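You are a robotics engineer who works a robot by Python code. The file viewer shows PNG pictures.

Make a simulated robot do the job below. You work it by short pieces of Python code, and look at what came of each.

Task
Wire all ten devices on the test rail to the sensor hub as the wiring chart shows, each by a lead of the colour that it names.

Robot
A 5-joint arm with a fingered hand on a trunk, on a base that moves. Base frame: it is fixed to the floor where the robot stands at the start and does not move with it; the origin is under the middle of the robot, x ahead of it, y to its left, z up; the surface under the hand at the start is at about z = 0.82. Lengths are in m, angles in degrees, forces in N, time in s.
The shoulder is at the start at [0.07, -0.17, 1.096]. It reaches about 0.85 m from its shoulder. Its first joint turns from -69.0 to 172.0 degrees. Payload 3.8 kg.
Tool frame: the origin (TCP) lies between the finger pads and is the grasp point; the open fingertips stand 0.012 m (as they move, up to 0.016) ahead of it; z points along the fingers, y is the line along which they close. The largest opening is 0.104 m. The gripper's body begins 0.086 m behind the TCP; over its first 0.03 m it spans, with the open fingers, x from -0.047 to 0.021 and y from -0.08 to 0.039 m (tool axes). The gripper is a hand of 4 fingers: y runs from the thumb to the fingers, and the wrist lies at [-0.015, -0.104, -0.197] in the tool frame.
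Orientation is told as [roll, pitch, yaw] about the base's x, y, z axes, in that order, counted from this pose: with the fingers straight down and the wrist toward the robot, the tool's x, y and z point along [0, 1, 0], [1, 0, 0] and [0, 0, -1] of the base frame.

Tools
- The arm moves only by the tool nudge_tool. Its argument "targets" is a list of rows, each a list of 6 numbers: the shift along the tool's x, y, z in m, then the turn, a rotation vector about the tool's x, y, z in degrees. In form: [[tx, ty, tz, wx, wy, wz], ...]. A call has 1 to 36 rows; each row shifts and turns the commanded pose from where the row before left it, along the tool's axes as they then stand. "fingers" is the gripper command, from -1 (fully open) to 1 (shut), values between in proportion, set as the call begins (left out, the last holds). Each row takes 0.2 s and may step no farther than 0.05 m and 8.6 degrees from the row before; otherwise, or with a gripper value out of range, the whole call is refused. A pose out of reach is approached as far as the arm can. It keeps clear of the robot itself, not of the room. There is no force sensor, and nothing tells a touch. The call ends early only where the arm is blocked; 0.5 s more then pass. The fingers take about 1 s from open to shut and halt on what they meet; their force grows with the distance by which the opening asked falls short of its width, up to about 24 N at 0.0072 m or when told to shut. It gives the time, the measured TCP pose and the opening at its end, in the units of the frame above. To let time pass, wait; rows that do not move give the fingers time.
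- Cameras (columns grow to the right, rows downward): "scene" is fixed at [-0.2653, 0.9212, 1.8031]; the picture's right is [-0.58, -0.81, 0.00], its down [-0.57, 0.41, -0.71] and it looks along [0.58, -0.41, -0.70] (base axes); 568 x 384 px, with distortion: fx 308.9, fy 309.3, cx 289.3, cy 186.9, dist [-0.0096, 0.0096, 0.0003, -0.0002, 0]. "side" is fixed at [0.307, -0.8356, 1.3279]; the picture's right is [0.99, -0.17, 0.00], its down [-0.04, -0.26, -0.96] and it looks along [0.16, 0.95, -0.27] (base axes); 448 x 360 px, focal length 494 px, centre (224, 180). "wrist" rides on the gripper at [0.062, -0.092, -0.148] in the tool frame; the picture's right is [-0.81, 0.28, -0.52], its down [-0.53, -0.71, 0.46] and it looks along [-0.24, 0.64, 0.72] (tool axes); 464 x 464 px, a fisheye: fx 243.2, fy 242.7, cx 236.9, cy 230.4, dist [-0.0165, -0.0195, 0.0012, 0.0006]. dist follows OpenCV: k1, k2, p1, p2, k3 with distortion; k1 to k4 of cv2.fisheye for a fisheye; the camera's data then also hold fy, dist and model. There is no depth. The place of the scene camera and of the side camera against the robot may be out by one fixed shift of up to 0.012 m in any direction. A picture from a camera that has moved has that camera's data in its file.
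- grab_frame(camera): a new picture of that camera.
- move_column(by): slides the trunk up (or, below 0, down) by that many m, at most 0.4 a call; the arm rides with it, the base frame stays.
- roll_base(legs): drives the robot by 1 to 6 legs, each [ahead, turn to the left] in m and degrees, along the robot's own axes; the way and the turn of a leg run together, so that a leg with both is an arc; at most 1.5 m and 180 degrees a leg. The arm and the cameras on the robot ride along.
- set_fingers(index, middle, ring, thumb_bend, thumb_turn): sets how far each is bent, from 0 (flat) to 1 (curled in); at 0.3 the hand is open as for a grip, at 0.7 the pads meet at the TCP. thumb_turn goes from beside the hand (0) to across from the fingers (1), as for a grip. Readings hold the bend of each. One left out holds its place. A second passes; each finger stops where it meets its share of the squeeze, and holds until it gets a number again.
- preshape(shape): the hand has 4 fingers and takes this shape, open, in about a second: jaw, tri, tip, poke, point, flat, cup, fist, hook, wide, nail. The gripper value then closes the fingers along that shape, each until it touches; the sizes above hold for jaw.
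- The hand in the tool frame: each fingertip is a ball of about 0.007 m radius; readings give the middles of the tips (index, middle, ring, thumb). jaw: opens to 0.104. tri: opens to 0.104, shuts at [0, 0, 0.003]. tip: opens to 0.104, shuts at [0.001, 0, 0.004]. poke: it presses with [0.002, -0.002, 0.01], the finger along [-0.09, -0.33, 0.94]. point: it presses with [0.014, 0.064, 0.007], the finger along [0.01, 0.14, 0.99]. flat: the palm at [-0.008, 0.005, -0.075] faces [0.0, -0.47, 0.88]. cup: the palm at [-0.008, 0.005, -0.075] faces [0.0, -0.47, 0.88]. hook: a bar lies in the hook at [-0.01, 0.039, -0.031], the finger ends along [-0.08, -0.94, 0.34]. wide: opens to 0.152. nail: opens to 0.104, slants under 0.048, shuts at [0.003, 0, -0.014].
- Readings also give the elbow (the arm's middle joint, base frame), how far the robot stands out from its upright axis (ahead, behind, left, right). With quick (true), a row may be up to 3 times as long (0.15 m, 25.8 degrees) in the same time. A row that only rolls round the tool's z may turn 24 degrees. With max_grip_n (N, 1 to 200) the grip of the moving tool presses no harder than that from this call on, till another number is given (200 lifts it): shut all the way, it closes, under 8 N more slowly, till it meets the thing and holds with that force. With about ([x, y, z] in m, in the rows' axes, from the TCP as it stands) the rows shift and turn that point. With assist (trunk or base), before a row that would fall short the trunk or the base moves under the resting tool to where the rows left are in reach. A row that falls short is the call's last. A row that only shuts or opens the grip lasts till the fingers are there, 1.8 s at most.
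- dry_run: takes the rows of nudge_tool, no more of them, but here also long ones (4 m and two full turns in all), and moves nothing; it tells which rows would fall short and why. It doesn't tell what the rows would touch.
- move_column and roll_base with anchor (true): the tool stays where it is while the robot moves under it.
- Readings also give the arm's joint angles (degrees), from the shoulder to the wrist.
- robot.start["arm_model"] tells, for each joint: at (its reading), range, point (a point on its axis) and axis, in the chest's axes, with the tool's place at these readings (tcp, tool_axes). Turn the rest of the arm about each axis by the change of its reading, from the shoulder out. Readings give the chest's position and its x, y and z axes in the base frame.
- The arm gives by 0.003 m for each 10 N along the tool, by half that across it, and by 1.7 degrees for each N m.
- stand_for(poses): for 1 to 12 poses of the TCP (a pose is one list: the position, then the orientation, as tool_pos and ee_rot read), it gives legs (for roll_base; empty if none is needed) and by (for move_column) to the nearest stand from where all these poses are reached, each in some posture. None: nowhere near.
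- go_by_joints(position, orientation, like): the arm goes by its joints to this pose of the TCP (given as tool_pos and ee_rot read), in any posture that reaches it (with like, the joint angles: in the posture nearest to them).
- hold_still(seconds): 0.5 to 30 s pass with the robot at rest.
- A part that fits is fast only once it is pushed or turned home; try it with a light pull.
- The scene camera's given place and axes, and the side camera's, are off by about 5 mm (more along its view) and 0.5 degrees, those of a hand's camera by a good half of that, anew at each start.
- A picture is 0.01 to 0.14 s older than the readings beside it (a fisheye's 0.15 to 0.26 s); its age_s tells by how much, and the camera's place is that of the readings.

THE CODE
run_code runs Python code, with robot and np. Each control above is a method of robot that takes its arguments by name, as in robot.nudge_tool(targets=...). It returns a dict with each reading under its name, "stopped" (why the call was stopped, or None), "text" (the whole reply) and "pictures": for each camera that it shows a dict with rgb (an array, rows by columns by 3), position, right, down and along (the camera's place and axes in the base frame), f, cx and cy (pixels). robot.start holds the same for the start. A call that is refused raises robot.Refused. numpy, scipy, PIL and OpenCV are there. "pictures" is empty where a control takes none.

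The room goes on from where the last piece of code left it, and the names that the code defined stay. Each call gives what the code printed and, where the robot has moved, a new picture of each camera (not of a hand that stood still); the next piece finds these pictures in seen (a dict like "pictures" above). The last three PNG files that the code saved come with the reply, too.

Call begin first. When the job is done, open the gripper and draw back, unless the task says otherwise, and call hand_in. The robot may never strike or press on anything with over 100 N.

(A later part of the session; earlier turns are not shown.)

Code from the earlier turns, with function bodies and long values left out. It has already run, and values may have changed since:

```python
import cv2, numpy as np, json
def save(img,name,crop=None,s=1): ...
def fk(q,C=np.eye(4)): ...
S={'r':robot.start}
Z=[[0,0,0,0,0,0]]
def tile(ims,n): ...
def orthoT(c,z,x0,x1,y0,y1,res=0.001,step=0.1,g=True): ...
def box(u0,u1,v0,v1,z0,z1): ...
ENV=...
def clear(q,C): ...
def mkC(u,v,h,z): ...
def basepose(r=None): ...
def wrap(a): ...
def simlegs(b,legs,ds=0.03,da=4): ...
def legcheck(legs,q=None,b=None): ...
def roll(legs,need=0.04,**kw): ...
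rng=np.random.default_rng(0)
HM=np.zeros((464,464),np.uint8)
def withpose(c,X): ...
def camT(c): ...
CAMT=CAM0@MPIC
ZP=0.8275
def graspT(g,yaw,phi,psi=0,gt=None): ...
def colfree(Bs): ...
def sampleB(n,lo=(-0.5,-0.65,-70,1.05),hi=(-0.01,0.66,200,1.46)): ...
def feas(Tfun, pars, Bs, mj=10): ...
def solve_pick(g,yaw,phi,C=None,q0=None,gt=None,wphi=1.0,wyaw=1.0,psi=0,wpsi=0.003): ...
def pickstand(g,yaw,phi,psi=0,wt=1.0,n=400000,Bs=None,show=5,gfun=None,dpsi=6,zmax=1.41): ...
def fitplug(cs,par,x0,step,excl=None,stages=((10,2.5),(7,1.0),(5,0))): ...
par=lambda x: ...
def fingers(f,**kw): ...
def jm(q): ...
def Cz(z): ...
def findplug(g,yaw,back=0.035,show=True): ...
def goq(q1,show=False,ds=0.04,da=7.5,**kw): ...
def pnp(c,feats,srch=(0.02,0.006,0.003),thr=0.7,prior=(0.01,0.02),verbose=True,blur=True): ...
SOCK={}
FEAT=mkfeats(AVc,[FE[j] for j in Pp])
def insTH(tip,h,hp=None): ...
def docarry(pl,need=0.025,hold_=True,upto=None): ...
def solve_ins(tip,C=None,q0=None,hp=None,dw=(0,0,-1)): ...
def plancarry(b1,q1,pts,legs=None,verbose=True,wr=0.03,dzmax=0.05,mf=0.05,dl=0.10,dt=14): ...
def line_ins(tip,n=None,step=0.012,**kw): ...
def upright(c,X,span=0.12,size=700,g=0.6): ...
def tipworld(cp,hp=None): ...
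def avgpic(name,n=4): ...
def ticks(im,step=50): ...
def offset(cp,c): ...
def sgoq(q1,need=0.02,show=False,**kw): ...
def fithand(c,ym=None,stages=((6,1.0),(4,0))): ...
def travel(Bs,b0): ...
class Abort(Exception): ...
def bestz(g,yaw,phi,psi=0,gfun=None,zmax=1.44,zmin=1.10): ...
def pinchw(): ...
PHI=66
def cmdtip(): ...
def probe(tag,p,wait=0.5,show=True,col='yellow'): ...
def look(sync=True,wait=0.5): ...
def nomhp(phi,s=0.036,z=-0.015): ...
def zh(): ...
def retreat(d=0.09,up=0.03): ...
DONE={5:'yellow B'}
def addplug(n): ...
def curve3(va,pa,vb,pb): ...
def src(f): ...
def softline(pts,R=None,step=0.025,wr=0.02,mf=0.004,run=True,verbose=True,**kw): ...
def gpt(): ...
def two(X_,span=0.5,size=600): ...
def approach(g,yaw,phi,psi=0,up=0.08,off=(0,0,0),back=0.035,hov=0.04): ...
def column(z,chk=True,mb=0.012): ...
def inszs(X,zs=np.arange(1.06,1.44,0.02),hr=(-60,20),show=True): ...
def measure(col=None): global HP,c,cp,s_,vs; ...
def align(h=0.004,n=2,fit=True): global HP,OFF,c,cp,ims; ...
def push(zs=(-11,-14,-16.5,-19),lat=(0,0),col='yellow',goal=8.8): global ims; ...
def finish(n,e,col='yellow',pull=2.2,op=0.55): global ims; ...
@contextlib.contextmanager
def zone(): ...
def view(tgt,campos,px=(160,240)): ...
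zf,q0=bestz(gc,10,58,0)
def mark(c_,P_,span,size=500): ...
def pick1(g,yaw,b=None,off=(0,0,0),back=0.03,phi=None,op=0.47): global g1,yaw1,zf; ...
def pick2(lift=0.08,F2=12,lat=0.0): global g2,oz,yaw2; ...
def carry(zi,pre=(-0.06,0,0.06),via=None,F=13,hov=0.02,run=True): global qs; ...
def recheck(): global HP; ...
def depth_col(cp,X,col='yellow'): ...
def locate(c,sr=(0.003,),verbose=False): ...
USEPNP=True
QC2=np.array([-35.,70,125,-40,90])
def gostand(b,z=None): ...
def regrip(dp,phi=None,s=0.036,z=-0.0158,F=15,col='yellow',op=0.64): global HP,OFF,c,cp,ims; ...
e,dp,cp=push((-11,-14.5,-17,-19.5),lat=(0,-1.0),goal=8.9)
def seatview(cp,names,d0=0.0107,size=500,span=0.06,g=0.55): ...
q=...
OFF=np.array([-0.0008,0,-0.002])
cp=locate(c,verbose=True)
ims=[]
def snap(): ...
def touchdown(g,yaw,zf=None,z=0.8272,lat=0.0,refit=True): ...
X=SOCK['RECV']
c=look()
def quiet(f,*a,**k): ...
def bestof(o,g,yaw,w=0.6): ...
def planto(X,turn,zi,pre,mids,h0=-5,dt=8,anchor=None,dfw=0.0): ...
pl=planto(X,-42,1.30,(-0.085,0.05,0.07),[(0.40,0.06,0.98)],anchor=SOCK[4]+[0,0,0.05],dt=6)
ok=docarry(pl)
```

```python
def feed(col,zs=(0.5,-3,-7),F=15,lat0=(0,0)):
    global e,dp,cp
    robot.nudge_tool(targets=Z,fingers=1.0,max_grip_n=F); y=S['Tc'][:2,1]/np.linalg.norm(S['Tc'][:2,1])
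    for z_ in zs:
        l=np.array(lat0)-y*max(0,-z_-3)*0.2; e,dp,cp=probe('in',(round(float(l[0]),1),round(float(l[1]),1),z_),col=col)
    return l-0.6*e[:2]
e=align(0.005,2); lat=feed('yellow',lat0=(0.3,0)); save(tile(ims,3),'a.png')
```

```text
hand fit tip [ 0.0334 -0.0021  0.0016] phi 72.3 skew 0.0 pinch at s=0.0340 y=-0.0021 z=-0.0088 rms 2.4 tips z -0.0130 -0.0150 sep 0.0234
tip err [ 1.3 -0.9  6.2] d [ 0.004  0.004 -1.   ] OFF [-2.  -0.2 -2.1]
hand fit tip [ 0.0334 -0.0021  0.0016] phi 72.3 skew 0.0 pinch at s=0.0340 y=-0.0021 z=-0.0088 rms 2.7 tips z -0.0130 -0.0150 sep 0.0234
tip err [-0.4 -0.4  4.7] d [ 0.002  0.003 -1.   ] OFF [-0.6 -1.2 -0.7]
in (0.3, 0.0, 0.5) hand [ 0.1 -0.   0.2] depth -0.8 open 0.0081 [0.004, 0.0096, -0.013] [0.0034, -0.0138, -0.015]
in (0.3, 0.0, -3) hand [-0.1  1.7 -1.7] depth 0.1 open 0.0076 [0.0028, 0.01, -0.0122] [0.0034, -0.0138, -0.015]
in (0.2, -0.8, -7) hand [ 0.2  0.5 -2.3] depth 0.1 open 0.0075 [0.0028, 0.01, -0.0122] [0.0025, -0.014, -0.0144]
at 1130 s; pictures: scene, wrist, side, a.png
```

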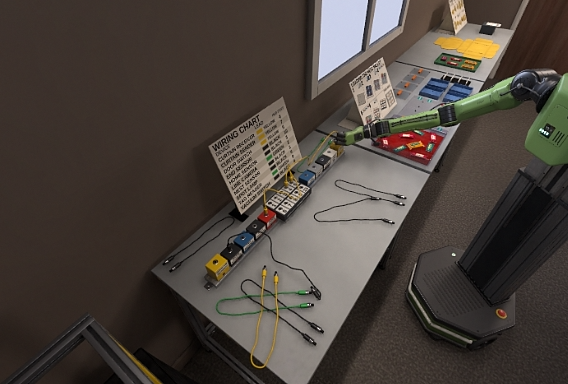

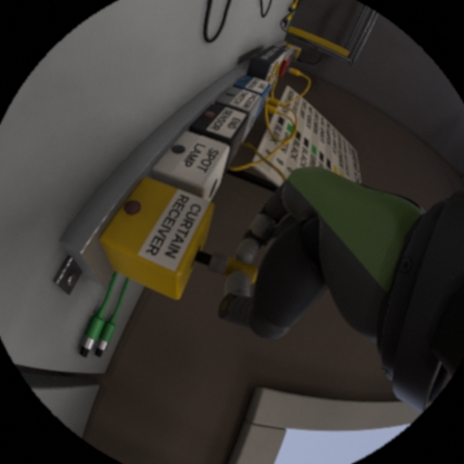

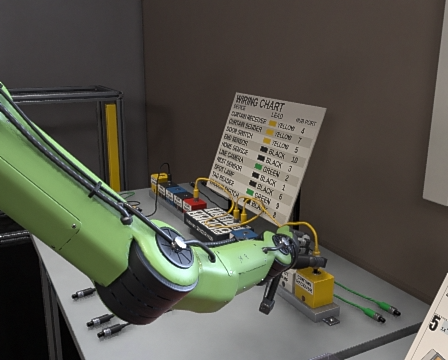

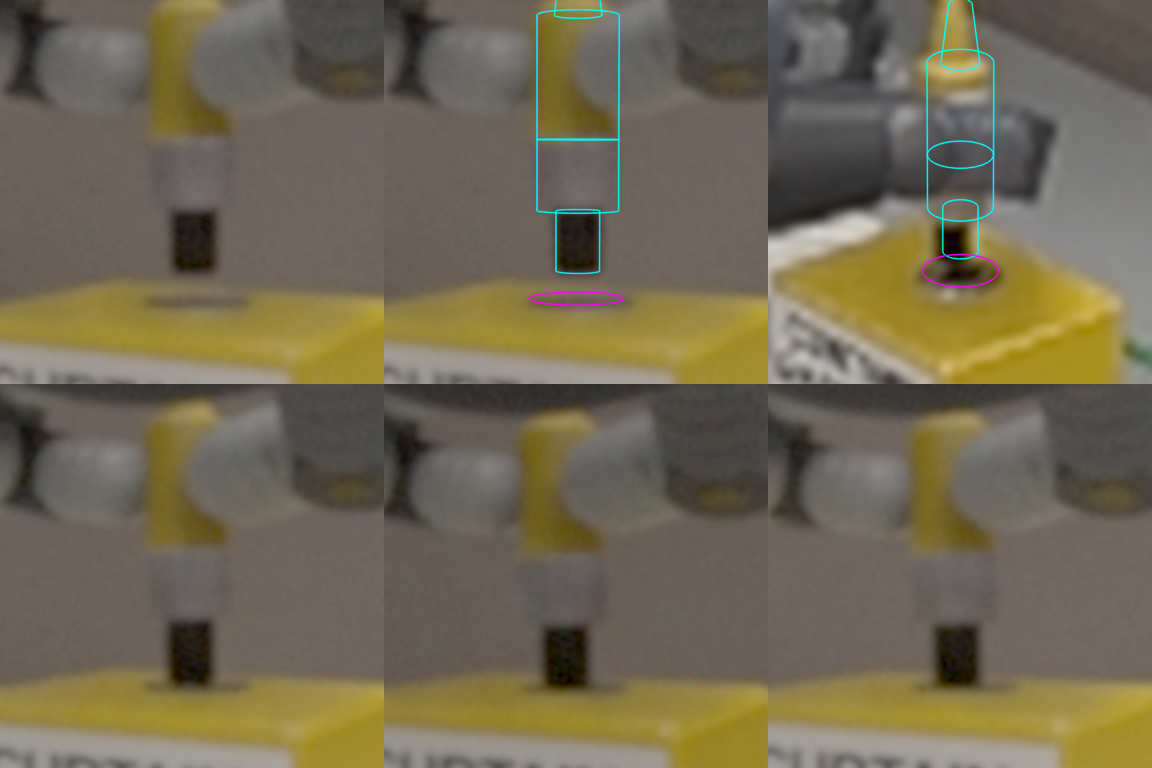

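```python
def nosecheck(p):
    global c,cp
    line_ins(X+np.array(p)/1000-OFF,tol=0.02); c=look(False); cp=locate(c); s_=avgpic('side'); print('hand',((tipworld(cp)[0]-X)*1000).round(1))
    a=upright(cp,X+[0,0,0.005],0.03,450,0.5); b_=upright(s_,X+[0,0,0.005],0.03,450,0.7)
    for nm,v in (('wrist',a),('side',b_)): print(nm,'right',np.round(v['right'][:2],2),end='; ')
    return np.hstack([ticks(a['rgb'].copy()),ticks(b_['rgb'].copy())])
line_ins(X+np.array([0.2,-0.3,3])/1000-OFF,tol=0.02)
save(nosecheck((0.9,-0.6,2.5)),'a.png')
```

```text
hand [ 0.9 -0.4  2.5]
wrist right [ 0.45 -0.89]; side right [ 0.77 -0.64];
at 1132 s; pictures: scene, wrist, side, a.png
```

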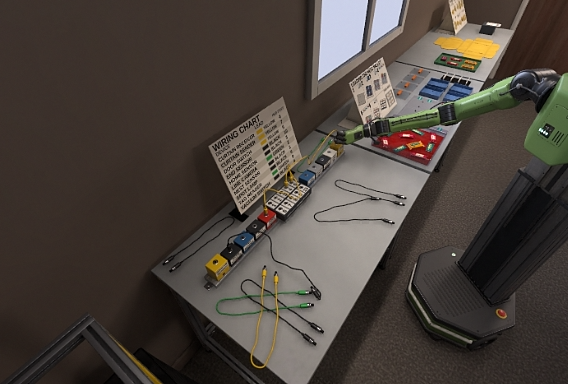

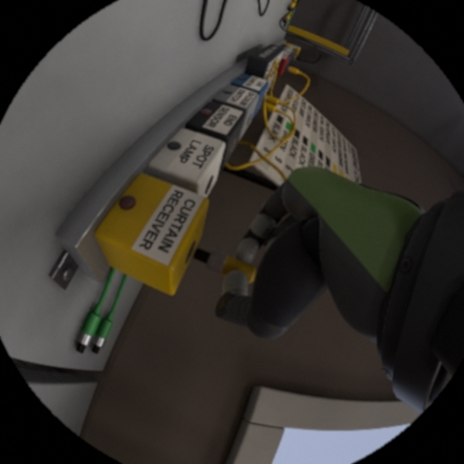

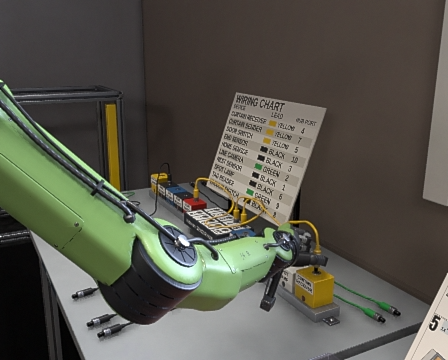

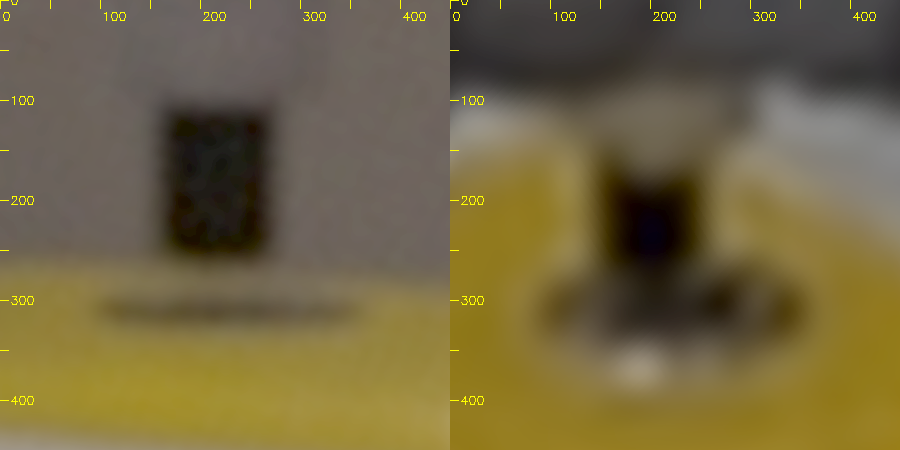

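```python
HP,_=fithand(cp); print((tipworld(cp)[0]-X)*1000,tipworld(cp)[1]); OFF=offset(cp,c)
save(nosecheck((0.6,-0.3,2.5)),'a.png')
```

```text
hand fit tip [ 0.0334 -0.0017 -0.0003] phi 72.0 skew 0.0 pinch at s=0.0341 y=-0.0017 z=-0.0109 rms 3.1 tips z -0.0138 -0.0152 sep 0.0243
[-0.8566  0.0772  3.1418] [ 0.0093  0.0034 -1.    ]
hand [ 0.2 -0.4  2.5]
wrist right [ 0.45 -0.89]; side right [ 0.77 -0.64];
at 1133 s; pictures: scene, wrist, side, a.png
```

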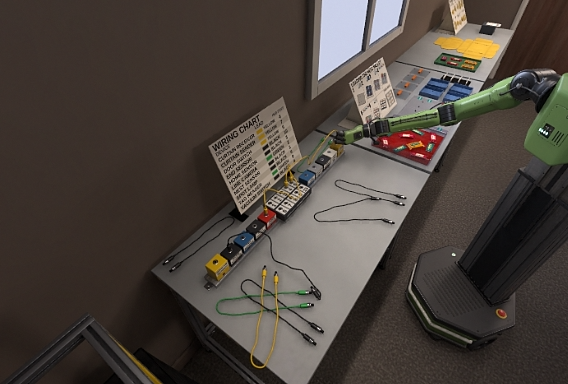

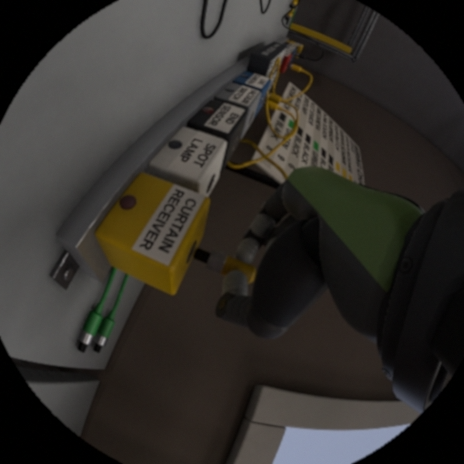

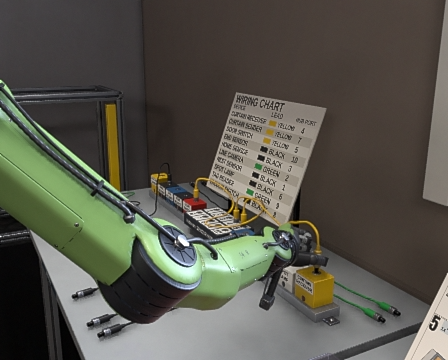

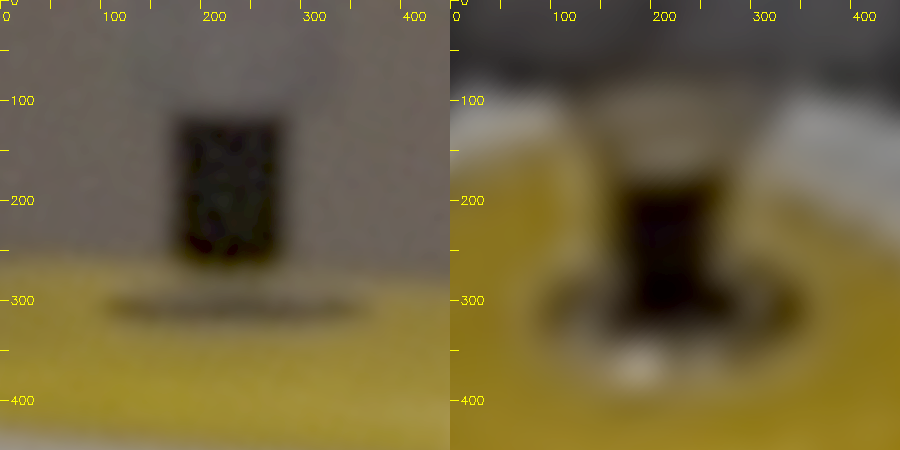

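```python
def feed(col,zs=(0.5,-2.5,-7),F=15,lat0=(0,0)):
    global e,dp,cp
    robot.nudge_tool(targets=Z,fingers=1.0,max_grip_n=F); y=S['Tc'][:2,1]/np.linalg.norm(S['Tc'][:2,1]); d0=None
    for z_ in zs:
        l=np.array(lat0)-y*max(0,-z_-3)*0.2; e,dp,cp=probe('in',(round(float(l[0]),1),round(float(l[1]),1),z_),col=col)
        if d0 is None: d0=dp
        elif z_>-3.1 and dp<1.3 and dp-d0<1.9:
            line_ins(X+np.array([lat0[0],lat0[1],2.5])/1000-OFF,tol=0.02); save(tile(ims,3),'a.png'); raise Abort('not entering')
    return l-0.6*(e[:2]-np.array(lat0))
def push(zs=(-11,-14,-16.5,-19),lat=(0,0),col='yellow',goal=9.3,lat0=(0,0)):
    global ims
    lat=np.array(lat,float)
    for z_ in zs:
        e,dp,cp_=probe('push',(round(float(lat[0]),1),round(float(lat[1]),1),z_),col=col)
        if dp>goal and z_<-16: break
        lat=lat-0.6*(e[:2]-np.array(lat0))
    return e,dp,cp_
ims=[]; L0=(0.95,-0.6); lat=feed('yellow',lat0=L0)
if dp>3.5: e,dp,cp=push((-11,-14,-16.5,-19),lat,'yellow',lat0=L0)
save(tile(ims,4),'a.png')
```

```text
in (0.9, -0.6, 0.5) hand [ 0.2 -0.9  0.8] depth -0.7 open 0.008 [0.0029, 0.0104, -0.0138] [0.0039, -0.0139, -0.0152]
in (0.9, -0.6, -2.5) hand [ 0.4 -0.5 -2.1] depth 1.7 open 0.0076 [0.0018, 0.0099, -0.0131] [0.0033, -0.0133, -0.015]
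in (0.9, -1.4, -7) hand [ 0.8  1.1 -5.4] depth 4.3 open 0.008 [0.0018, 0.0099, -0.0131] [0.0033, -0.0133, -0.015]
push (1.0, -2.4, -11) hand [-0.1 -0.8 -7.3] depth 5.6 open 0.008 [0.0018, 0.0099, -0.0131] [0.0025, -0.0133, -0.0143]
pnp: too few 0
push (1.6, -2.3, -14) hand [ 1.   0.9 -6.3] depth 3.7 open 0.008 [0.0018, 0.0099, -0.0131] [0.0008, -0.013, -0.0153]
push (1.5, -3.2, -16.5) hand [  0.3  -0.8 -10.3] depth 6.8 open 0.008 [0.0018, 0.0099, -0.0131] [0.0008, -0.013, -0.0153]
push (1.9, -3.1, -19) hand [  1.   -0.4 -12.3] depth 7.1 open 0.008 [0.0018, 0.0099, -0.0131] [0.0031, -0.0124, -0.0147]
at 1141 s; pictures: scene, wrist, side, a.png
```

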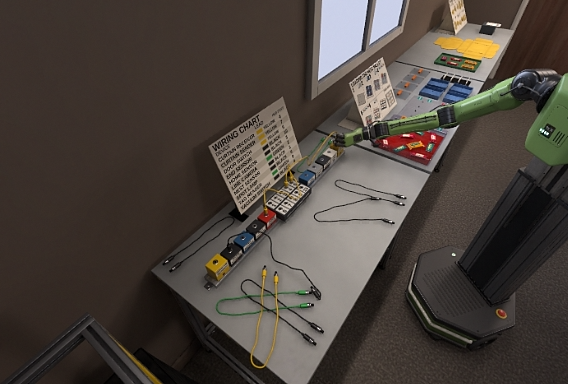

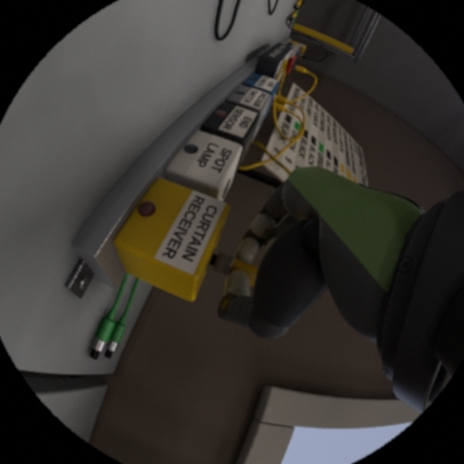

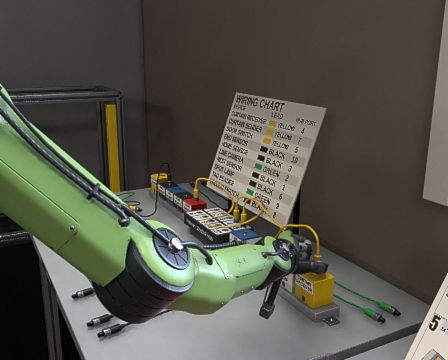

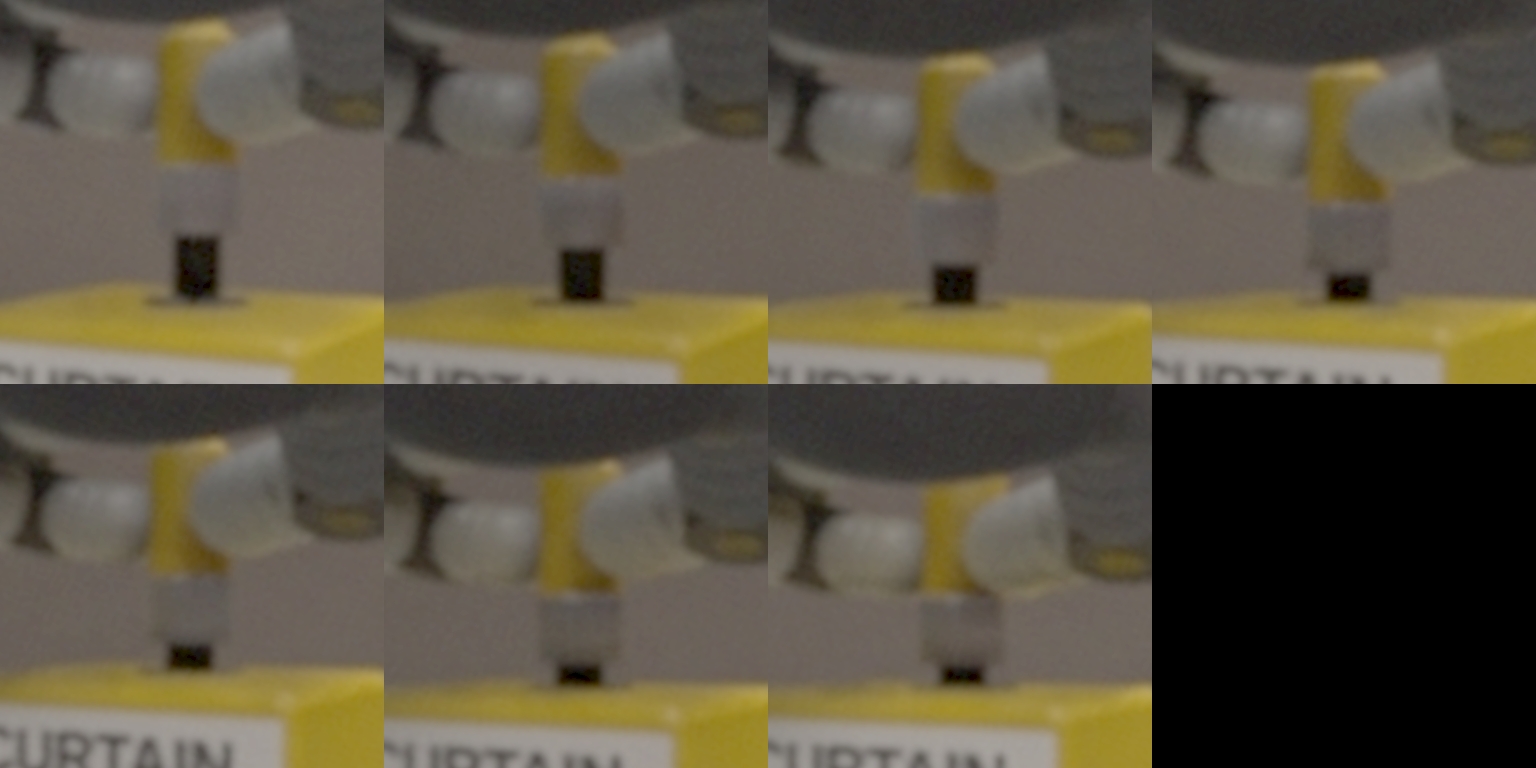

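```python
LASTC=np.zeros(3)
def locate(c,sr=(0.003,),verbose=False):
    global LASTC
    cp=pnp(c,FEAT,(0.005,0.003),prior=(0.002,0.004),verbose=verbose) if USEPNP else None
    if cp is None:
        T=camT(c).copy(); T[:3,3]+=LASTC if USEPNP else 0; return withpose(c,T)
    LASTC=(camT(cp)@np.linalg.inv(CAMT))[:3,3]-(camT(c)@np.linalg.inv(CAMT))[:3,3]; return cp
X=SOCK['RECV']+[0.0006,-0.0003,0]
ims=[]; dp=regrip(dp,68)
e,dp,cp=push((-12,-16.5,-19,-21),(0.2,-1.3),'yellow'); save(tile(ims,4),'a.png')
```

```text
open 0.0188 tips [[0.0036, 0.017, -0.0141], [-0.0097, -0.0032, -0.0496]] [0.0032, -0.0188, -0.0157]
free depth 6.7
err [ 0.1 -0.1  0.5]
open 0.01 tips [[0.0025, 0.011, -0.0144], [-0.0085, -0.0039, -0.0498]] [0.0027, -0.015, -0.0149]
open 0.0084 depth 7.8
push (0.2, -1.3, -12) hand [-0.7 -0.3 -7.6] depth 7.8 open 0.0085 [0.004, 0.0097, -0.0136] [0.0017, -0.0134, -0.0163]
push (0.6, -1.1, -16.5) hand [-0.6  0.1 -9.1] depth 8.0 open 0.0086 [0.0027, 0.0106, -0.0138] [0.0006, -0.0117, -0.0166]
push (1.0, -1.2, -19) hand [ -0.6   0.  -12.6] depth 11.1 open 0.0086 [0.0027, 0.0106, -0.0138] [0.0006, -0.0117, -0.0166]
at 1150 s; pictures: scene, wrist, side, a.png
```

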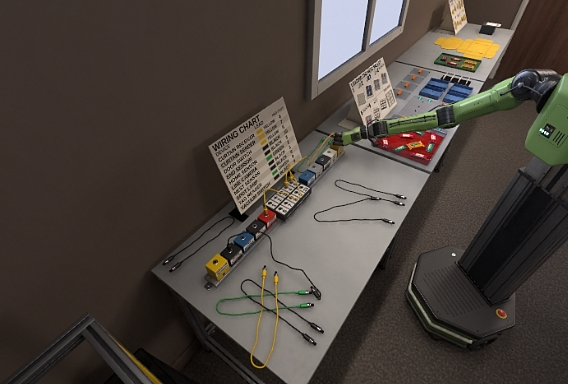

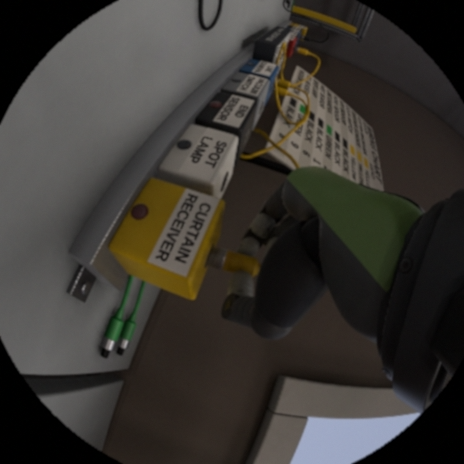

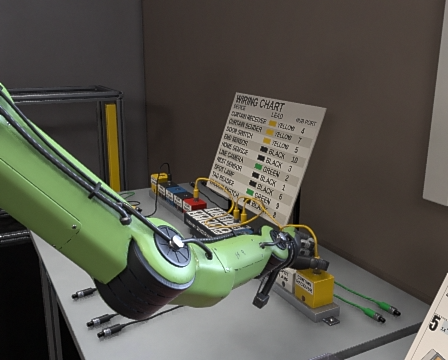

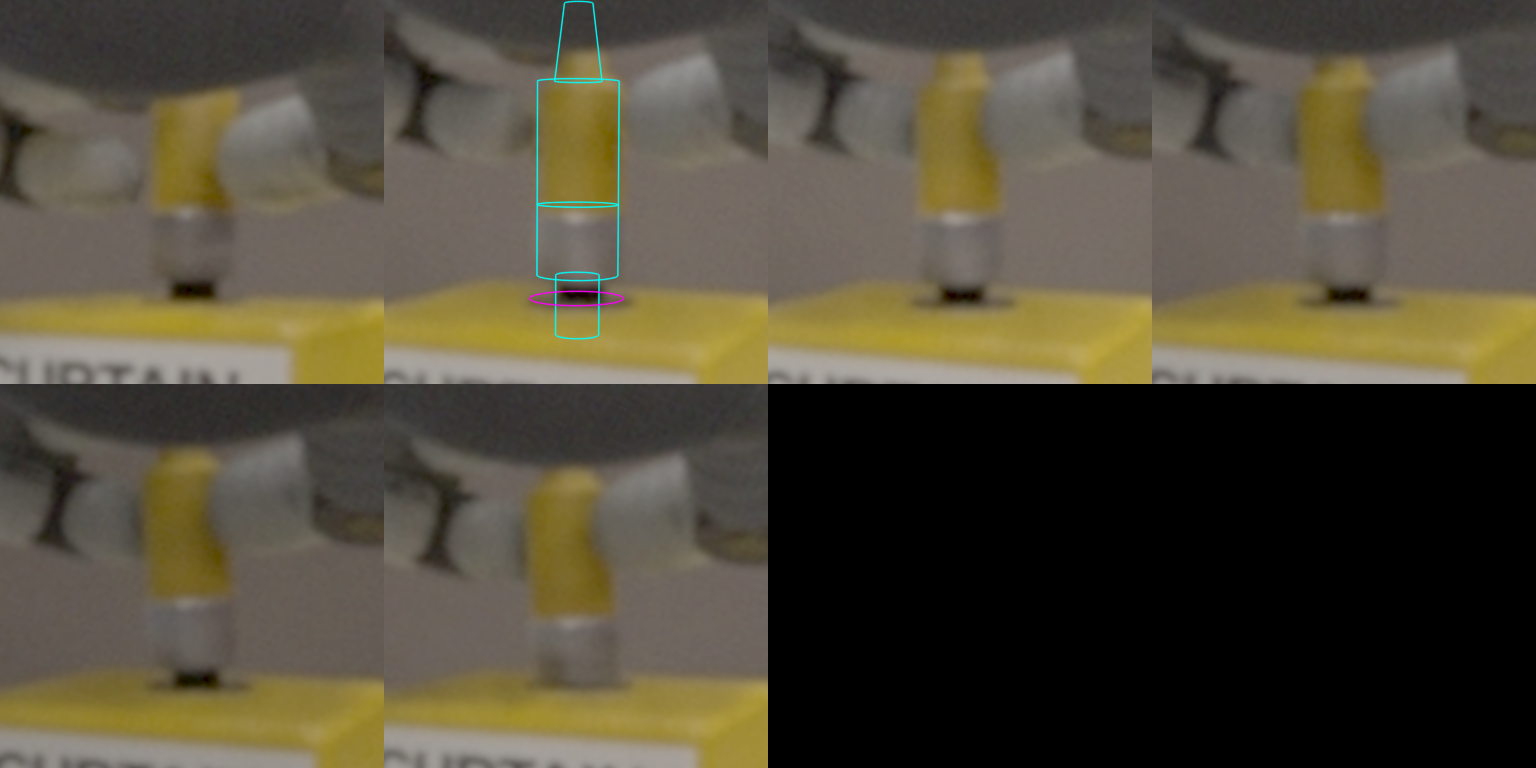

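```python
def done(n,name,col,op=0.62,up=0.06):
    global ims,c,cp
    ims=[]; finish(n,e,col,op=op); retreat(0.06,0.015); c=look(); cp=locate(c); print('final depth %.1f'%depth_col(cp,X,col))
    DONE[n]=name; addplug(n); ims+=[cv2.resize(seatview(cp,[n])[0],(384,384))]; save(np.hstack(ims),'a.png')
    line_ins(cmdtip()-0.03*zh()+[0,0,0.03],step=0.02); column(S['C'][2,3]+up,False)
done('RECV','yellow A','yellow')
cp=view([0.6,0.02,0.88],[0.42,-0.03,1.12]); save(upright(cp,np.array([0.62,0.03,0.90]),0.56,1000)['rgb'][200:800],'b.png')
```

```text
pull (0, 0, np.float64(-9.2)) hand [  0.3   0.  -10.2] depth 11.3 open 0.0084 [0.0035, 0.0103, -0.0141] [0.002, -0.0134, -0.016]
open 0.0207 tips [[0.0013, 0.0178, -0.0127], [-0.009, -0.0039, -0.0469]] [0.0031, -0.0189, -0.015]
depth open 10.7
final depth 11.7
view q [ 48.  21.  49. -59. -52.] cost 2.0 cam [ 0.4113 -0.0183  1.1219] px [158. 235.] clr 0.030
pnp n 33 inl 28 med 0.11 corr [-1.85 -1.25 -1.    0.02 -0.05  0.14]
at 1165 s; pictures: scene, wrist, side, a.png, b.png
```

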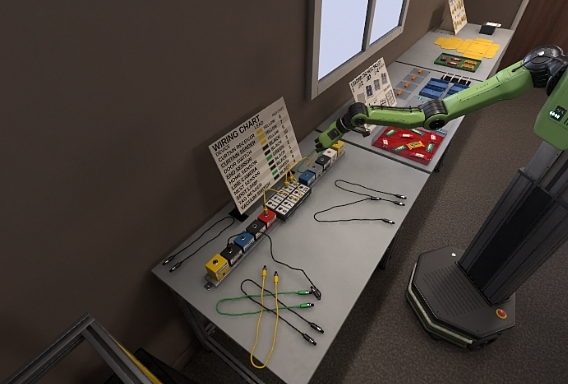

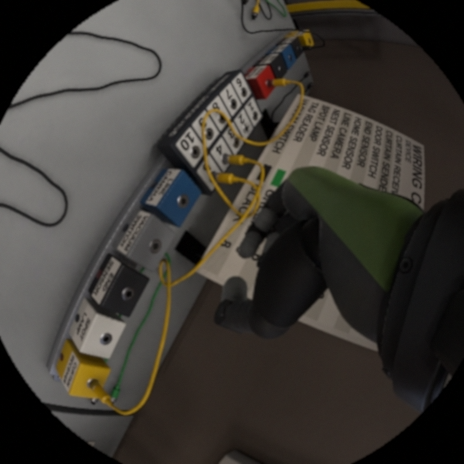

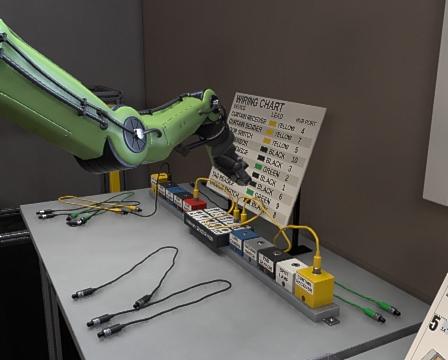

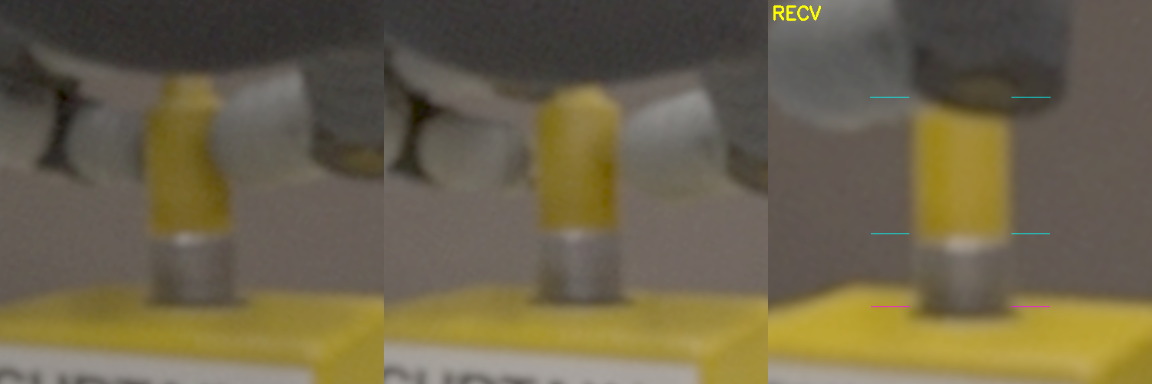

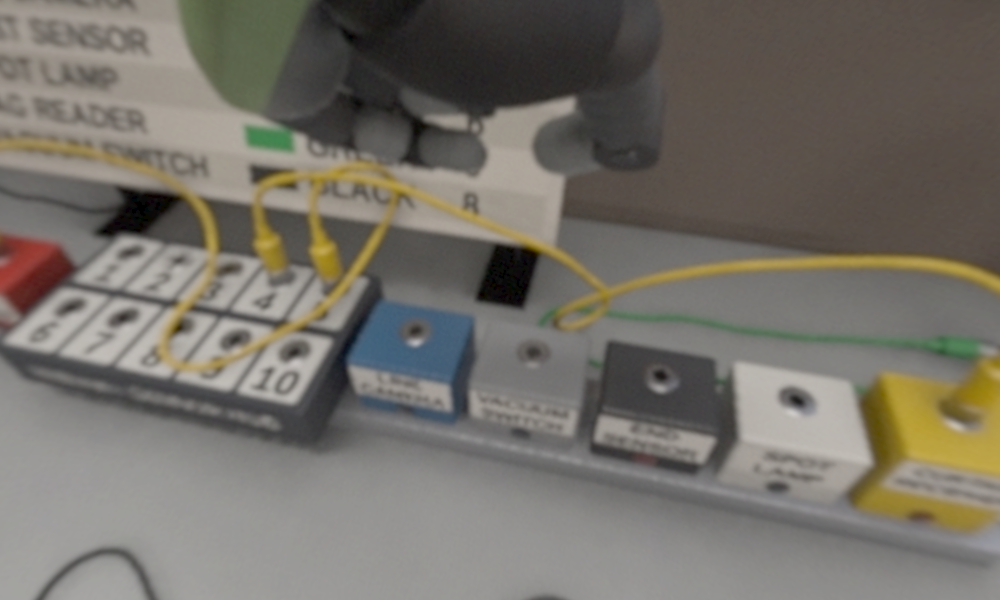

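```python
ZONE=box(0.56,0.70,-0.23,0.66,0.87,1.0)
cp=view([0.70,-0.15,0.82],[0.60,-0.15,1.2],(150,250))
save(orthoT(cp,0.823,0.55,0.82,-0.42,0.1,0.0005,0.05),'a.png')
```

```text
view q [ 68.  41.   7. -60.  47.] cost 1.5 cam [ 0.6034 -0.1395  1.2006] px [146. 251.] clr 0.035
pnp: too few 0
at 1170 s; pictures: scene, wrist, side, a.png
```

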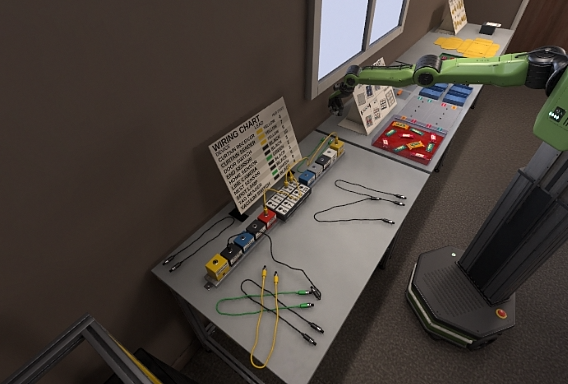

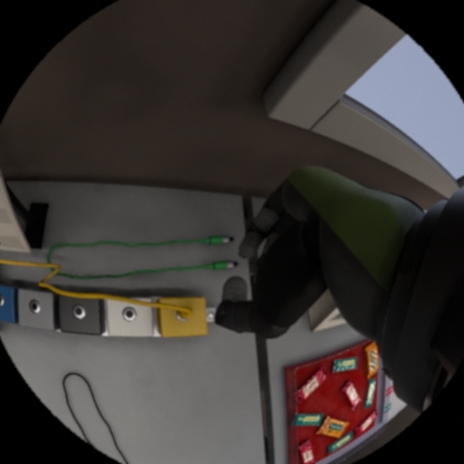

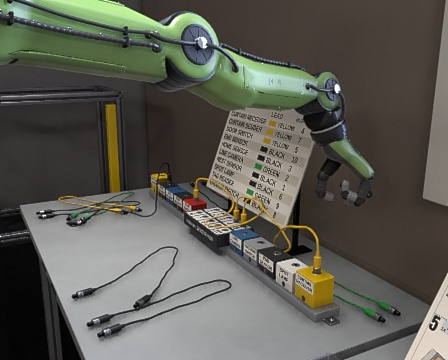

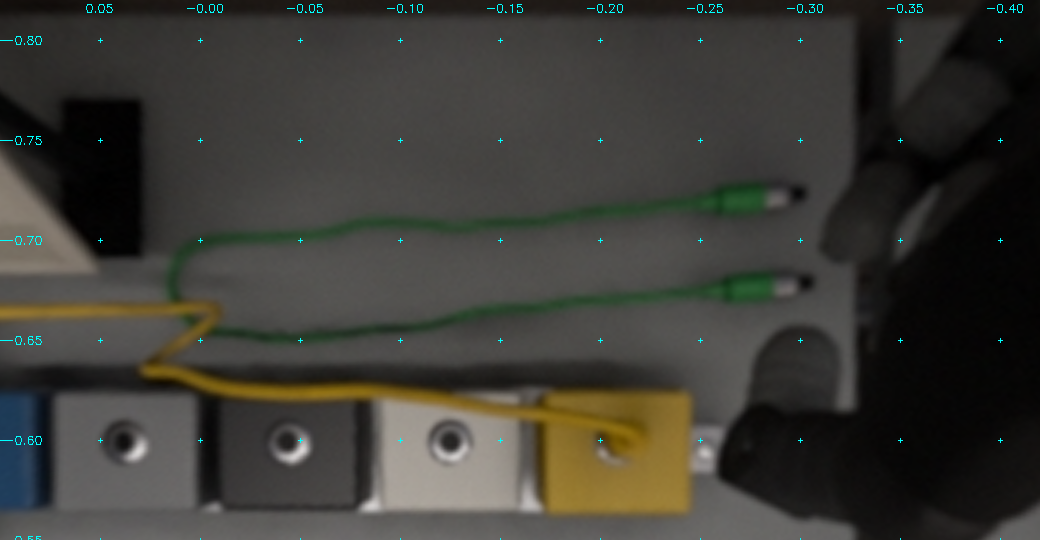

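```python
c=look(); x,e_=fitplug([c],par,[0.676,-0.272,-85],[0.0004,0.0004,1.5],HM); print(x,e_)
g=np.array([x[0],x[1],ZP]); yawp=x[2]
ENV['plugRECV']=box(0.59,0.611,-0.208,-0.15,0.898,0.985)
for ph in (66,76):
  for dy in (0,-15):
    print(ph,dy); o=pickstand(g,yawp+180+dy,ph,psi=-2,dpsi=3,show=3,wt=0.3)
```

```text
[  0.6783  -0.2643 -82.8028] 1.2711961443737214
66 0
[]
66 -15
[]
76 0
[]
76 -15
[]
at 1170 s; pictures: scene, wrist, side
```

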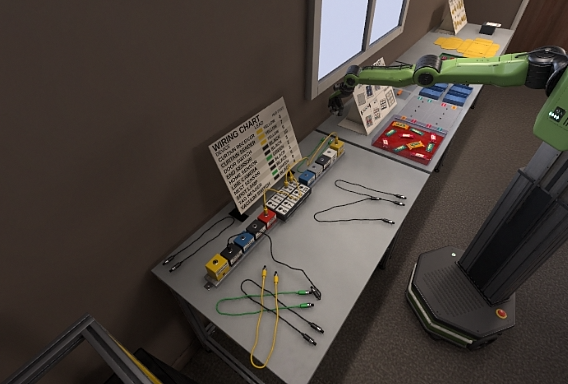

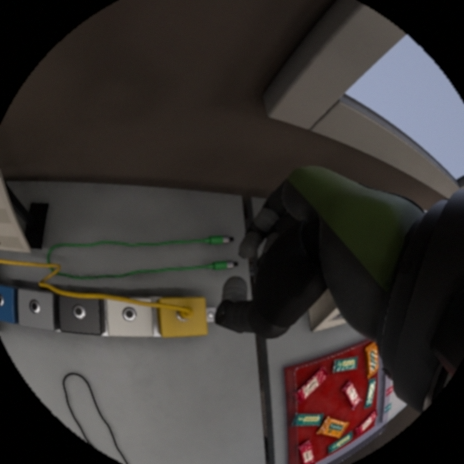

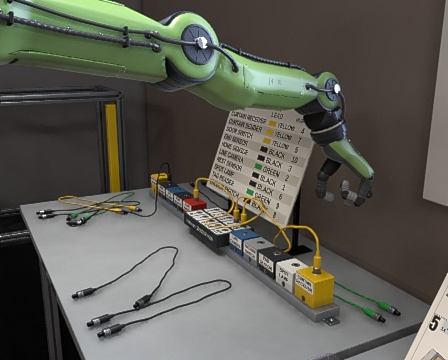

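```python
def scan(g,yaw,phi,psi=0,dpsi=3,n=200000,k=3,Bs=None):
    Bs=sampleB(n,hi=(-0.01,0.66,200,1.42)) if Bs is None else Bs
    ps,q=feas(lambda s:graspT(g,yaw,phi,s),psi+np.linspace(-dpsi,dpsi,3),Bs,mj=8); m=~np.isnan(ps); Bs,ps,q=Bs[m],ps[m],q[m]
    idx=rng.permutation(len(Bs))[:150]; out=[]
    for j in idx:
        cl=clear(q[j],mkC(*Bs[j])); out.append((min(cl['a'][0],0.06)+min(cl['s'],0.05)*0.5+min(jm(q[j][None])[0],20)*0.0005-0.0008*travel(Bs[j:j+1],basepose())[0],j,cl))
    out.sort(key=lambda t:-t[0]); print('yaw %.0f phi %d psi %d: %d'%(yaw,phi,psi,len(Bs)))
    for s,j,cl in out[:k]: print('   ',Bs[j].round(2),'psi %.1f'%ps[j],q[j].round(0),'a %.3f %s b %.3f %s f %.3f %s s %.3f'%(*cl['a'],*cl['b'],*cl['f'],cl['s']))
    return np.array([np.r_[Bs[j],ps[j],q[j]] for s,j,cl in out[:k]])
for ph in (70,80,90,105):
    for ps_ in (0,8): scan(g,yawp+180,ph,ps_,k=2)
```

```text
yaw 97 phi 70 psi 0: 5
    [-0.07  0.03 46.78  1.18] psi -2.5 [-46.  83.  44.  35. 124.] a -0.005 board b -0.002 board f 0.001 table s 0.283
    [-0.09  0.01 49.94  1.17] psi -2.9 [-46.  83.  40.  37. 126.] a -0.005 board b -0.002 board f 0.000 table s 0.282
yaw 97 phi 70 psi 8: 0
yaw 97 phi 80 psi 0: 4
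    [-0.1  -0.63 59.51  1.16] psi -2.5 [ 54.  26.  37. -56.  39.] a -0.052 board b 0.022 plugRECV f 0.000 table s 0.198
    [-0.11 -0.63 58.97  1.08] psi -1.0 [ 63.  27.  37. -65.  35.] a -0.054 board b 0.019 plugRECV f -0.000 table s 0.212
yaw 97 phi 80 psi 8: 0
yaw 97 phi 90 psi 0: 7
    [-0.11 -0.01 63.01  1.24] psi -3.0 [-56.  76.  39.  18. 121.] a 0.045 plugRECV b 0.010 plugRECV f 0.000 table s 0.276
    [-0.03  0.07 57.42  1.29] psi -1.3 [-51.  68.  39.  21. 108.] a 0.044 plugRECV b 0.005 plugRECV f 0.000 table s 0.264
yaw 97 phi 90 psi 8: 1
    [-0.07 -0.65 68.49  1.12] psi 6.2 [ 57.  34.  41. -77.  36.] a -0.054 board b -0.013 plugRECV f -0.002 table s 0.217
yaw 97 phi 105 psi 0: 11
    [ -0.03   0.04 -11.53   1.14] psi -2.1 [ 54.  -0.  50. -62. -23.] a 0.003 plugRECV b -0.005 plugRECV f 0.000 table s 0.152
    [-0.06  0.05 59.93  1.29] psi -2.9 [-58.  72.  50.  -2. 108.] a 0.004 plugRECV b -0.004 plugRECV f 0.000 table s 0.270
yaw 97 phi 105 psi 8: 4
    [-0.03  0.05 -8.01  1.14] psi 5.6 [ 58.   4.  45. -69. -24.] a 0.002 plugRECV b -0.016 plugRECV f -0.002 table s 0.167
    [-0.09  0.    4.17  1.08] psi 6.7 [ 66.  13.  39. -73. -19.] a 0.002 plugRECV b -0.018 plugRECV f -0.002 table s 0.195
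at 1170 s; pictures: none, as the robot has not moved
```

```python
Bn=sampleB(900000,lo=(-0.18,-0.25,-30,1.1),hi=(-0.01,0.2,100,1.42)); print(len(Bn))
for dy,ph in ((0,84),(0,90),(8,90),(15,90),(15,97)):
    o=scan(g,yawp+180+dy,ph,-2,dpsi=2,k=2,Bs=Bn)
```

```text
444258
yaw 97 phi 84 psi -2: 344
    [-0.02  0.05 48.14  1.27] psi -3.2 [-49.  75.  53.  15. 110.] a 0.037 board b 0.016 plugRECV f 0.000 table s 0.275
    [-0.01  0.08 49.9   1.27] psi -1.5 [-49.  72.  45.  22. 109.] a 0.037 board b 0.012 plugRECV f 0.000 table s 0.271
yaw 97 phi 90 psi -2: 382
    [-0.01  0.08 51.79  1.3 ] psi -3.9 [-46.  67.  46.  14. 101.] a 0.046 plugRECV b 0.012 plugRECV f 0.000 table s 0.262
    [-0.02  0.06 54.64  1.31] psi -3.1 [-47.  66.  46.  13. 103.] a 0.045 plugRECV b 0.010 plugRECV f 0.000 table s 0.260
yaw 105 phi 90 psi -2: 323
    [-0.01  0.06 55.18  1.3 ] psi -0.4 [-50.  68.  43.  22. 100.] a 0.043 board b 0.016 plugRECV f -0.000 table s 0.264
    [-0.04  0.05 56.76  1.27] psi -0.8 [-51.  71.  40.  25. 104.] a 0.042 board b 0.017 plugRECV f -0.000 table s 0.269
yaw 112 phi 90 psi -2: 226
    [-0.02  0.05 49.47  1.26] psi -0.3 [-52.  77.  49.  25.  98.] a 0.031 board b 0.028 plugRECV f -0.000 table s 0.277
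    [-0.03  0.05 52.37  1.25] psi -0.7 [-51.  75.  43.  29.  99.] a 0.031 board b 0.029 plugRECV f -0.000 table s 0.275
yaw 112 phi 97 psi -2: 381
    [-0.05  0.04 54.62  1.27] psi -2.2 [-50.  73.  45.  19.  94.] a 0.050 board b 0.026 plugRECV f 0.000 table s 0.271
    [-0.02  0.06 49.24  1.29] psi -3.2 [-48.  73.  52.  14.  89.] a 0.049 board b 0.028 plugRECV f 0.000 table s 0.271
at 1170 s; pictures: none, as the robot has not moved
```

```python
o=scan(g,yawp+188,92,-1.5,dpsi=1.5,k=3,Bs=Bn[Bn[:,0]<-0.035]); b=o[0]
with zone(): gostand(b)
PHI=92; fingers(0.52); hy=yawp+188
zf,q0=bestz(g,hy,PHI,-1); column(1.484)
q,T,e,cs=solve_pick(g+[0,-0.02,0],hy,PHI,C=Cz(zf),q0=q0,wpsi=0.1); print(q.round(0),e.round(1)); sgoq(q,0.03)
column(zf+0.05,False); g1,yawp1=findplug(g,yawp); print(clear(S['q'],S['C']))
```

```text
yaw 105 phi 92 psi -1: 167
    [-0.05  0.04 56.77  1.28] psi -0.9 [-52.  72.  44.  20. 104.] a 0.048 board b 0.016 plugRECV f -0.000 table s 0.271
    [-0.04  0.05 54.75  1.28] psi -2.7 [-49.  70.  44.  19. 100.] a 0.047 board b 0.020 plugRECV f 0.000 table s 0.268
    [-0.05  0.03 61.52  1.28] psi -0.0 [-52.  69.  36.  25. 105.] a 0.049 board b 0.013 plugRECV f -0.000 table s 0.265
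reject [[0.0, 8.26], [0.35, 0.0], [0.0, -4.24]] -0.029862285964929014 0.13132550500779683
reject [[0.0, -171.74], [-0.35, 0.0], [0.0, 175.76]] -0.029862285964929014 -0.033475601536217536
Traceback (most recent call last):
  File "code179", line 2, in <module>
    with zone(): gostand(b)
                 ~~~~~~~^^^
  File "code137", line 14, in gostand
    raise Abort('no base path')
Abort: no base path
at 1170 s; pictures: none, as the robot has not moved
```

```python
b0=basepose(); wp=np.array([-0.20,-0.06]); a1=np.degrees(np.arctan2(*(wp-b0[:2])[::-1])); a2=np.degrees(np.arctan2(*(b[:2]-wp)[::-1]))
legs=[[0,wrap(a1-b0[2])],[np.linalg.norm(wp-b0[:2]),0],[0,wrap(a2-a1)],[np.linalg.norm(b[:2]-wp),0],[0,wrap(b[2]-a2)]]
with zone():
    column(1.46); sgoq(QC2,0.04); print(legcheck(legs),colfree(simlegs(basepose(),legs)).min()); roll(legs)
PHI=92; fingers(0.52); hy=yawp+188
zf,q0=bestz(g,hy,PHI,-1); column(1.484)
q,T,e,cs=solve_pick(g+[0,-0.02,0],hy,PHI,C=Cz(zf),q0=q0,wpsi=0.1); print(q.round(0),e.round(1))
with zone(): sgoq(q,0.03)
column(zf+0.05,False); g1,yawp1=findplug(g,yawp); print(clear(S['q'],S['C']))
```

```text
(np.float64(0.11054949824859182), np.float64(0.0027033911371779906), array([-0.0456,  0.0367, 56.7666])) 0.1408126325940651
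legs [[0.0, 33.612], [0.208, 0.0], [0.0, -54.685], [0.182, 0.0], [0.0, 25.095]] clear 0.111 free 0.003 end [-0.0456  0.0367 56.7666]
t 1185.0 stop None tcp [0.4808 0.1896 1.0887] open 0.0194 q [-35.1  71.2 125.4 -40.6  91.4] chest [-0.0444  0.0339  1.4574] hd 56.26
open 0.025 tips [[0.003, 0.0203, -0.0136], [-0.0092, -0.0038, -0.0472]] [0.0027, -0.0194, -0.0147]
Traceback (most recent call last):
  File "code180", line 6, in <module>
    zf,q0=bestz(g,hy,PHI,-1); column(1.484)
          ~~~~~^^^^^^^^^^^^^
  File "code62", line 50, in bestz
    raise Abort('no trunk height')
Abort: no trunk height
at 1186 s; pictures: scene, wrist, side
```

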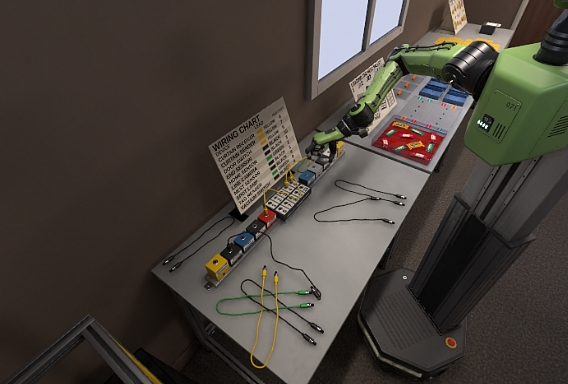

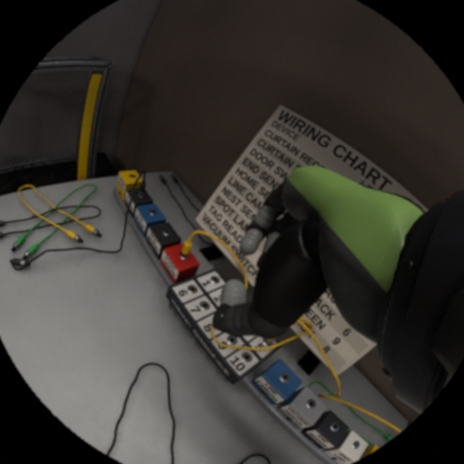

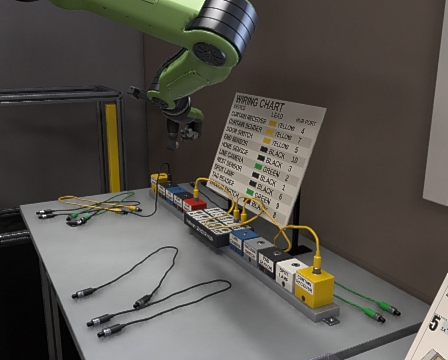

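```python
for z_ in (1.26,1.27,1.28,1.29):
    q,T,e,cs=solve_pick(g,hy,PHI,C=Cz(z_),q0=b[5:10],wpsi=0.1); cl=clear(q,Cz(z_)); print(z_,q.round(0),e.round(1),'a %.3f %s b %.3f %s'%(*cl['a'],*cl['b']))
zf=1.275; column(1.484)
q,T,e,cs=solve_pick(g+[0,-0.008,0],hy,PHI,C=Cz(zf),q0=b[5:10],wpsi=0.1); print(q.round(0),e.round(1))
with zone(): sgoq(q,0.03)
column(zf+0.06,False); g1,yawp1=findplug(g,yawp); print(clear(S['q'],S['C']))
```

```text
1.26 [-59.  77.  46.  21. 112.] [ 3.4 -0.2  0.1] a 0.050 plugRECV b 0.006 plugRECV
1.27 [-55.  75.  45.  19. 107.] [ 0.7 -0.   0. ] a 0.050 board b 0.012 plugRECV
1.28 [-51.  72.  44.  18. 103.] [-1.7  0.1 -0. ] a 0.048 board b 0.017 plugRECV
1.29 [-47.  69.  43.  18.  99.] [-3.9  0.2 -0.1] a 0.047 board b 0.022 plugRECV
[-51.  72.  43.  20. 104.] [-1.2  0.1 -0. ]
plug [  0.6788  -0.275  -81.4487] rms 3.2
{'f': (np.float64(0.04647460278355735), 'rail'), 'b': (np.float64(0.039749903365036185), 'plugRECV'), 'a': (np.float64(0.04187902016021004), 'board'), 's': np.float64(0.27025569341474215)}
at 1194 s; pictures: scene, wrist, side, p.png
```

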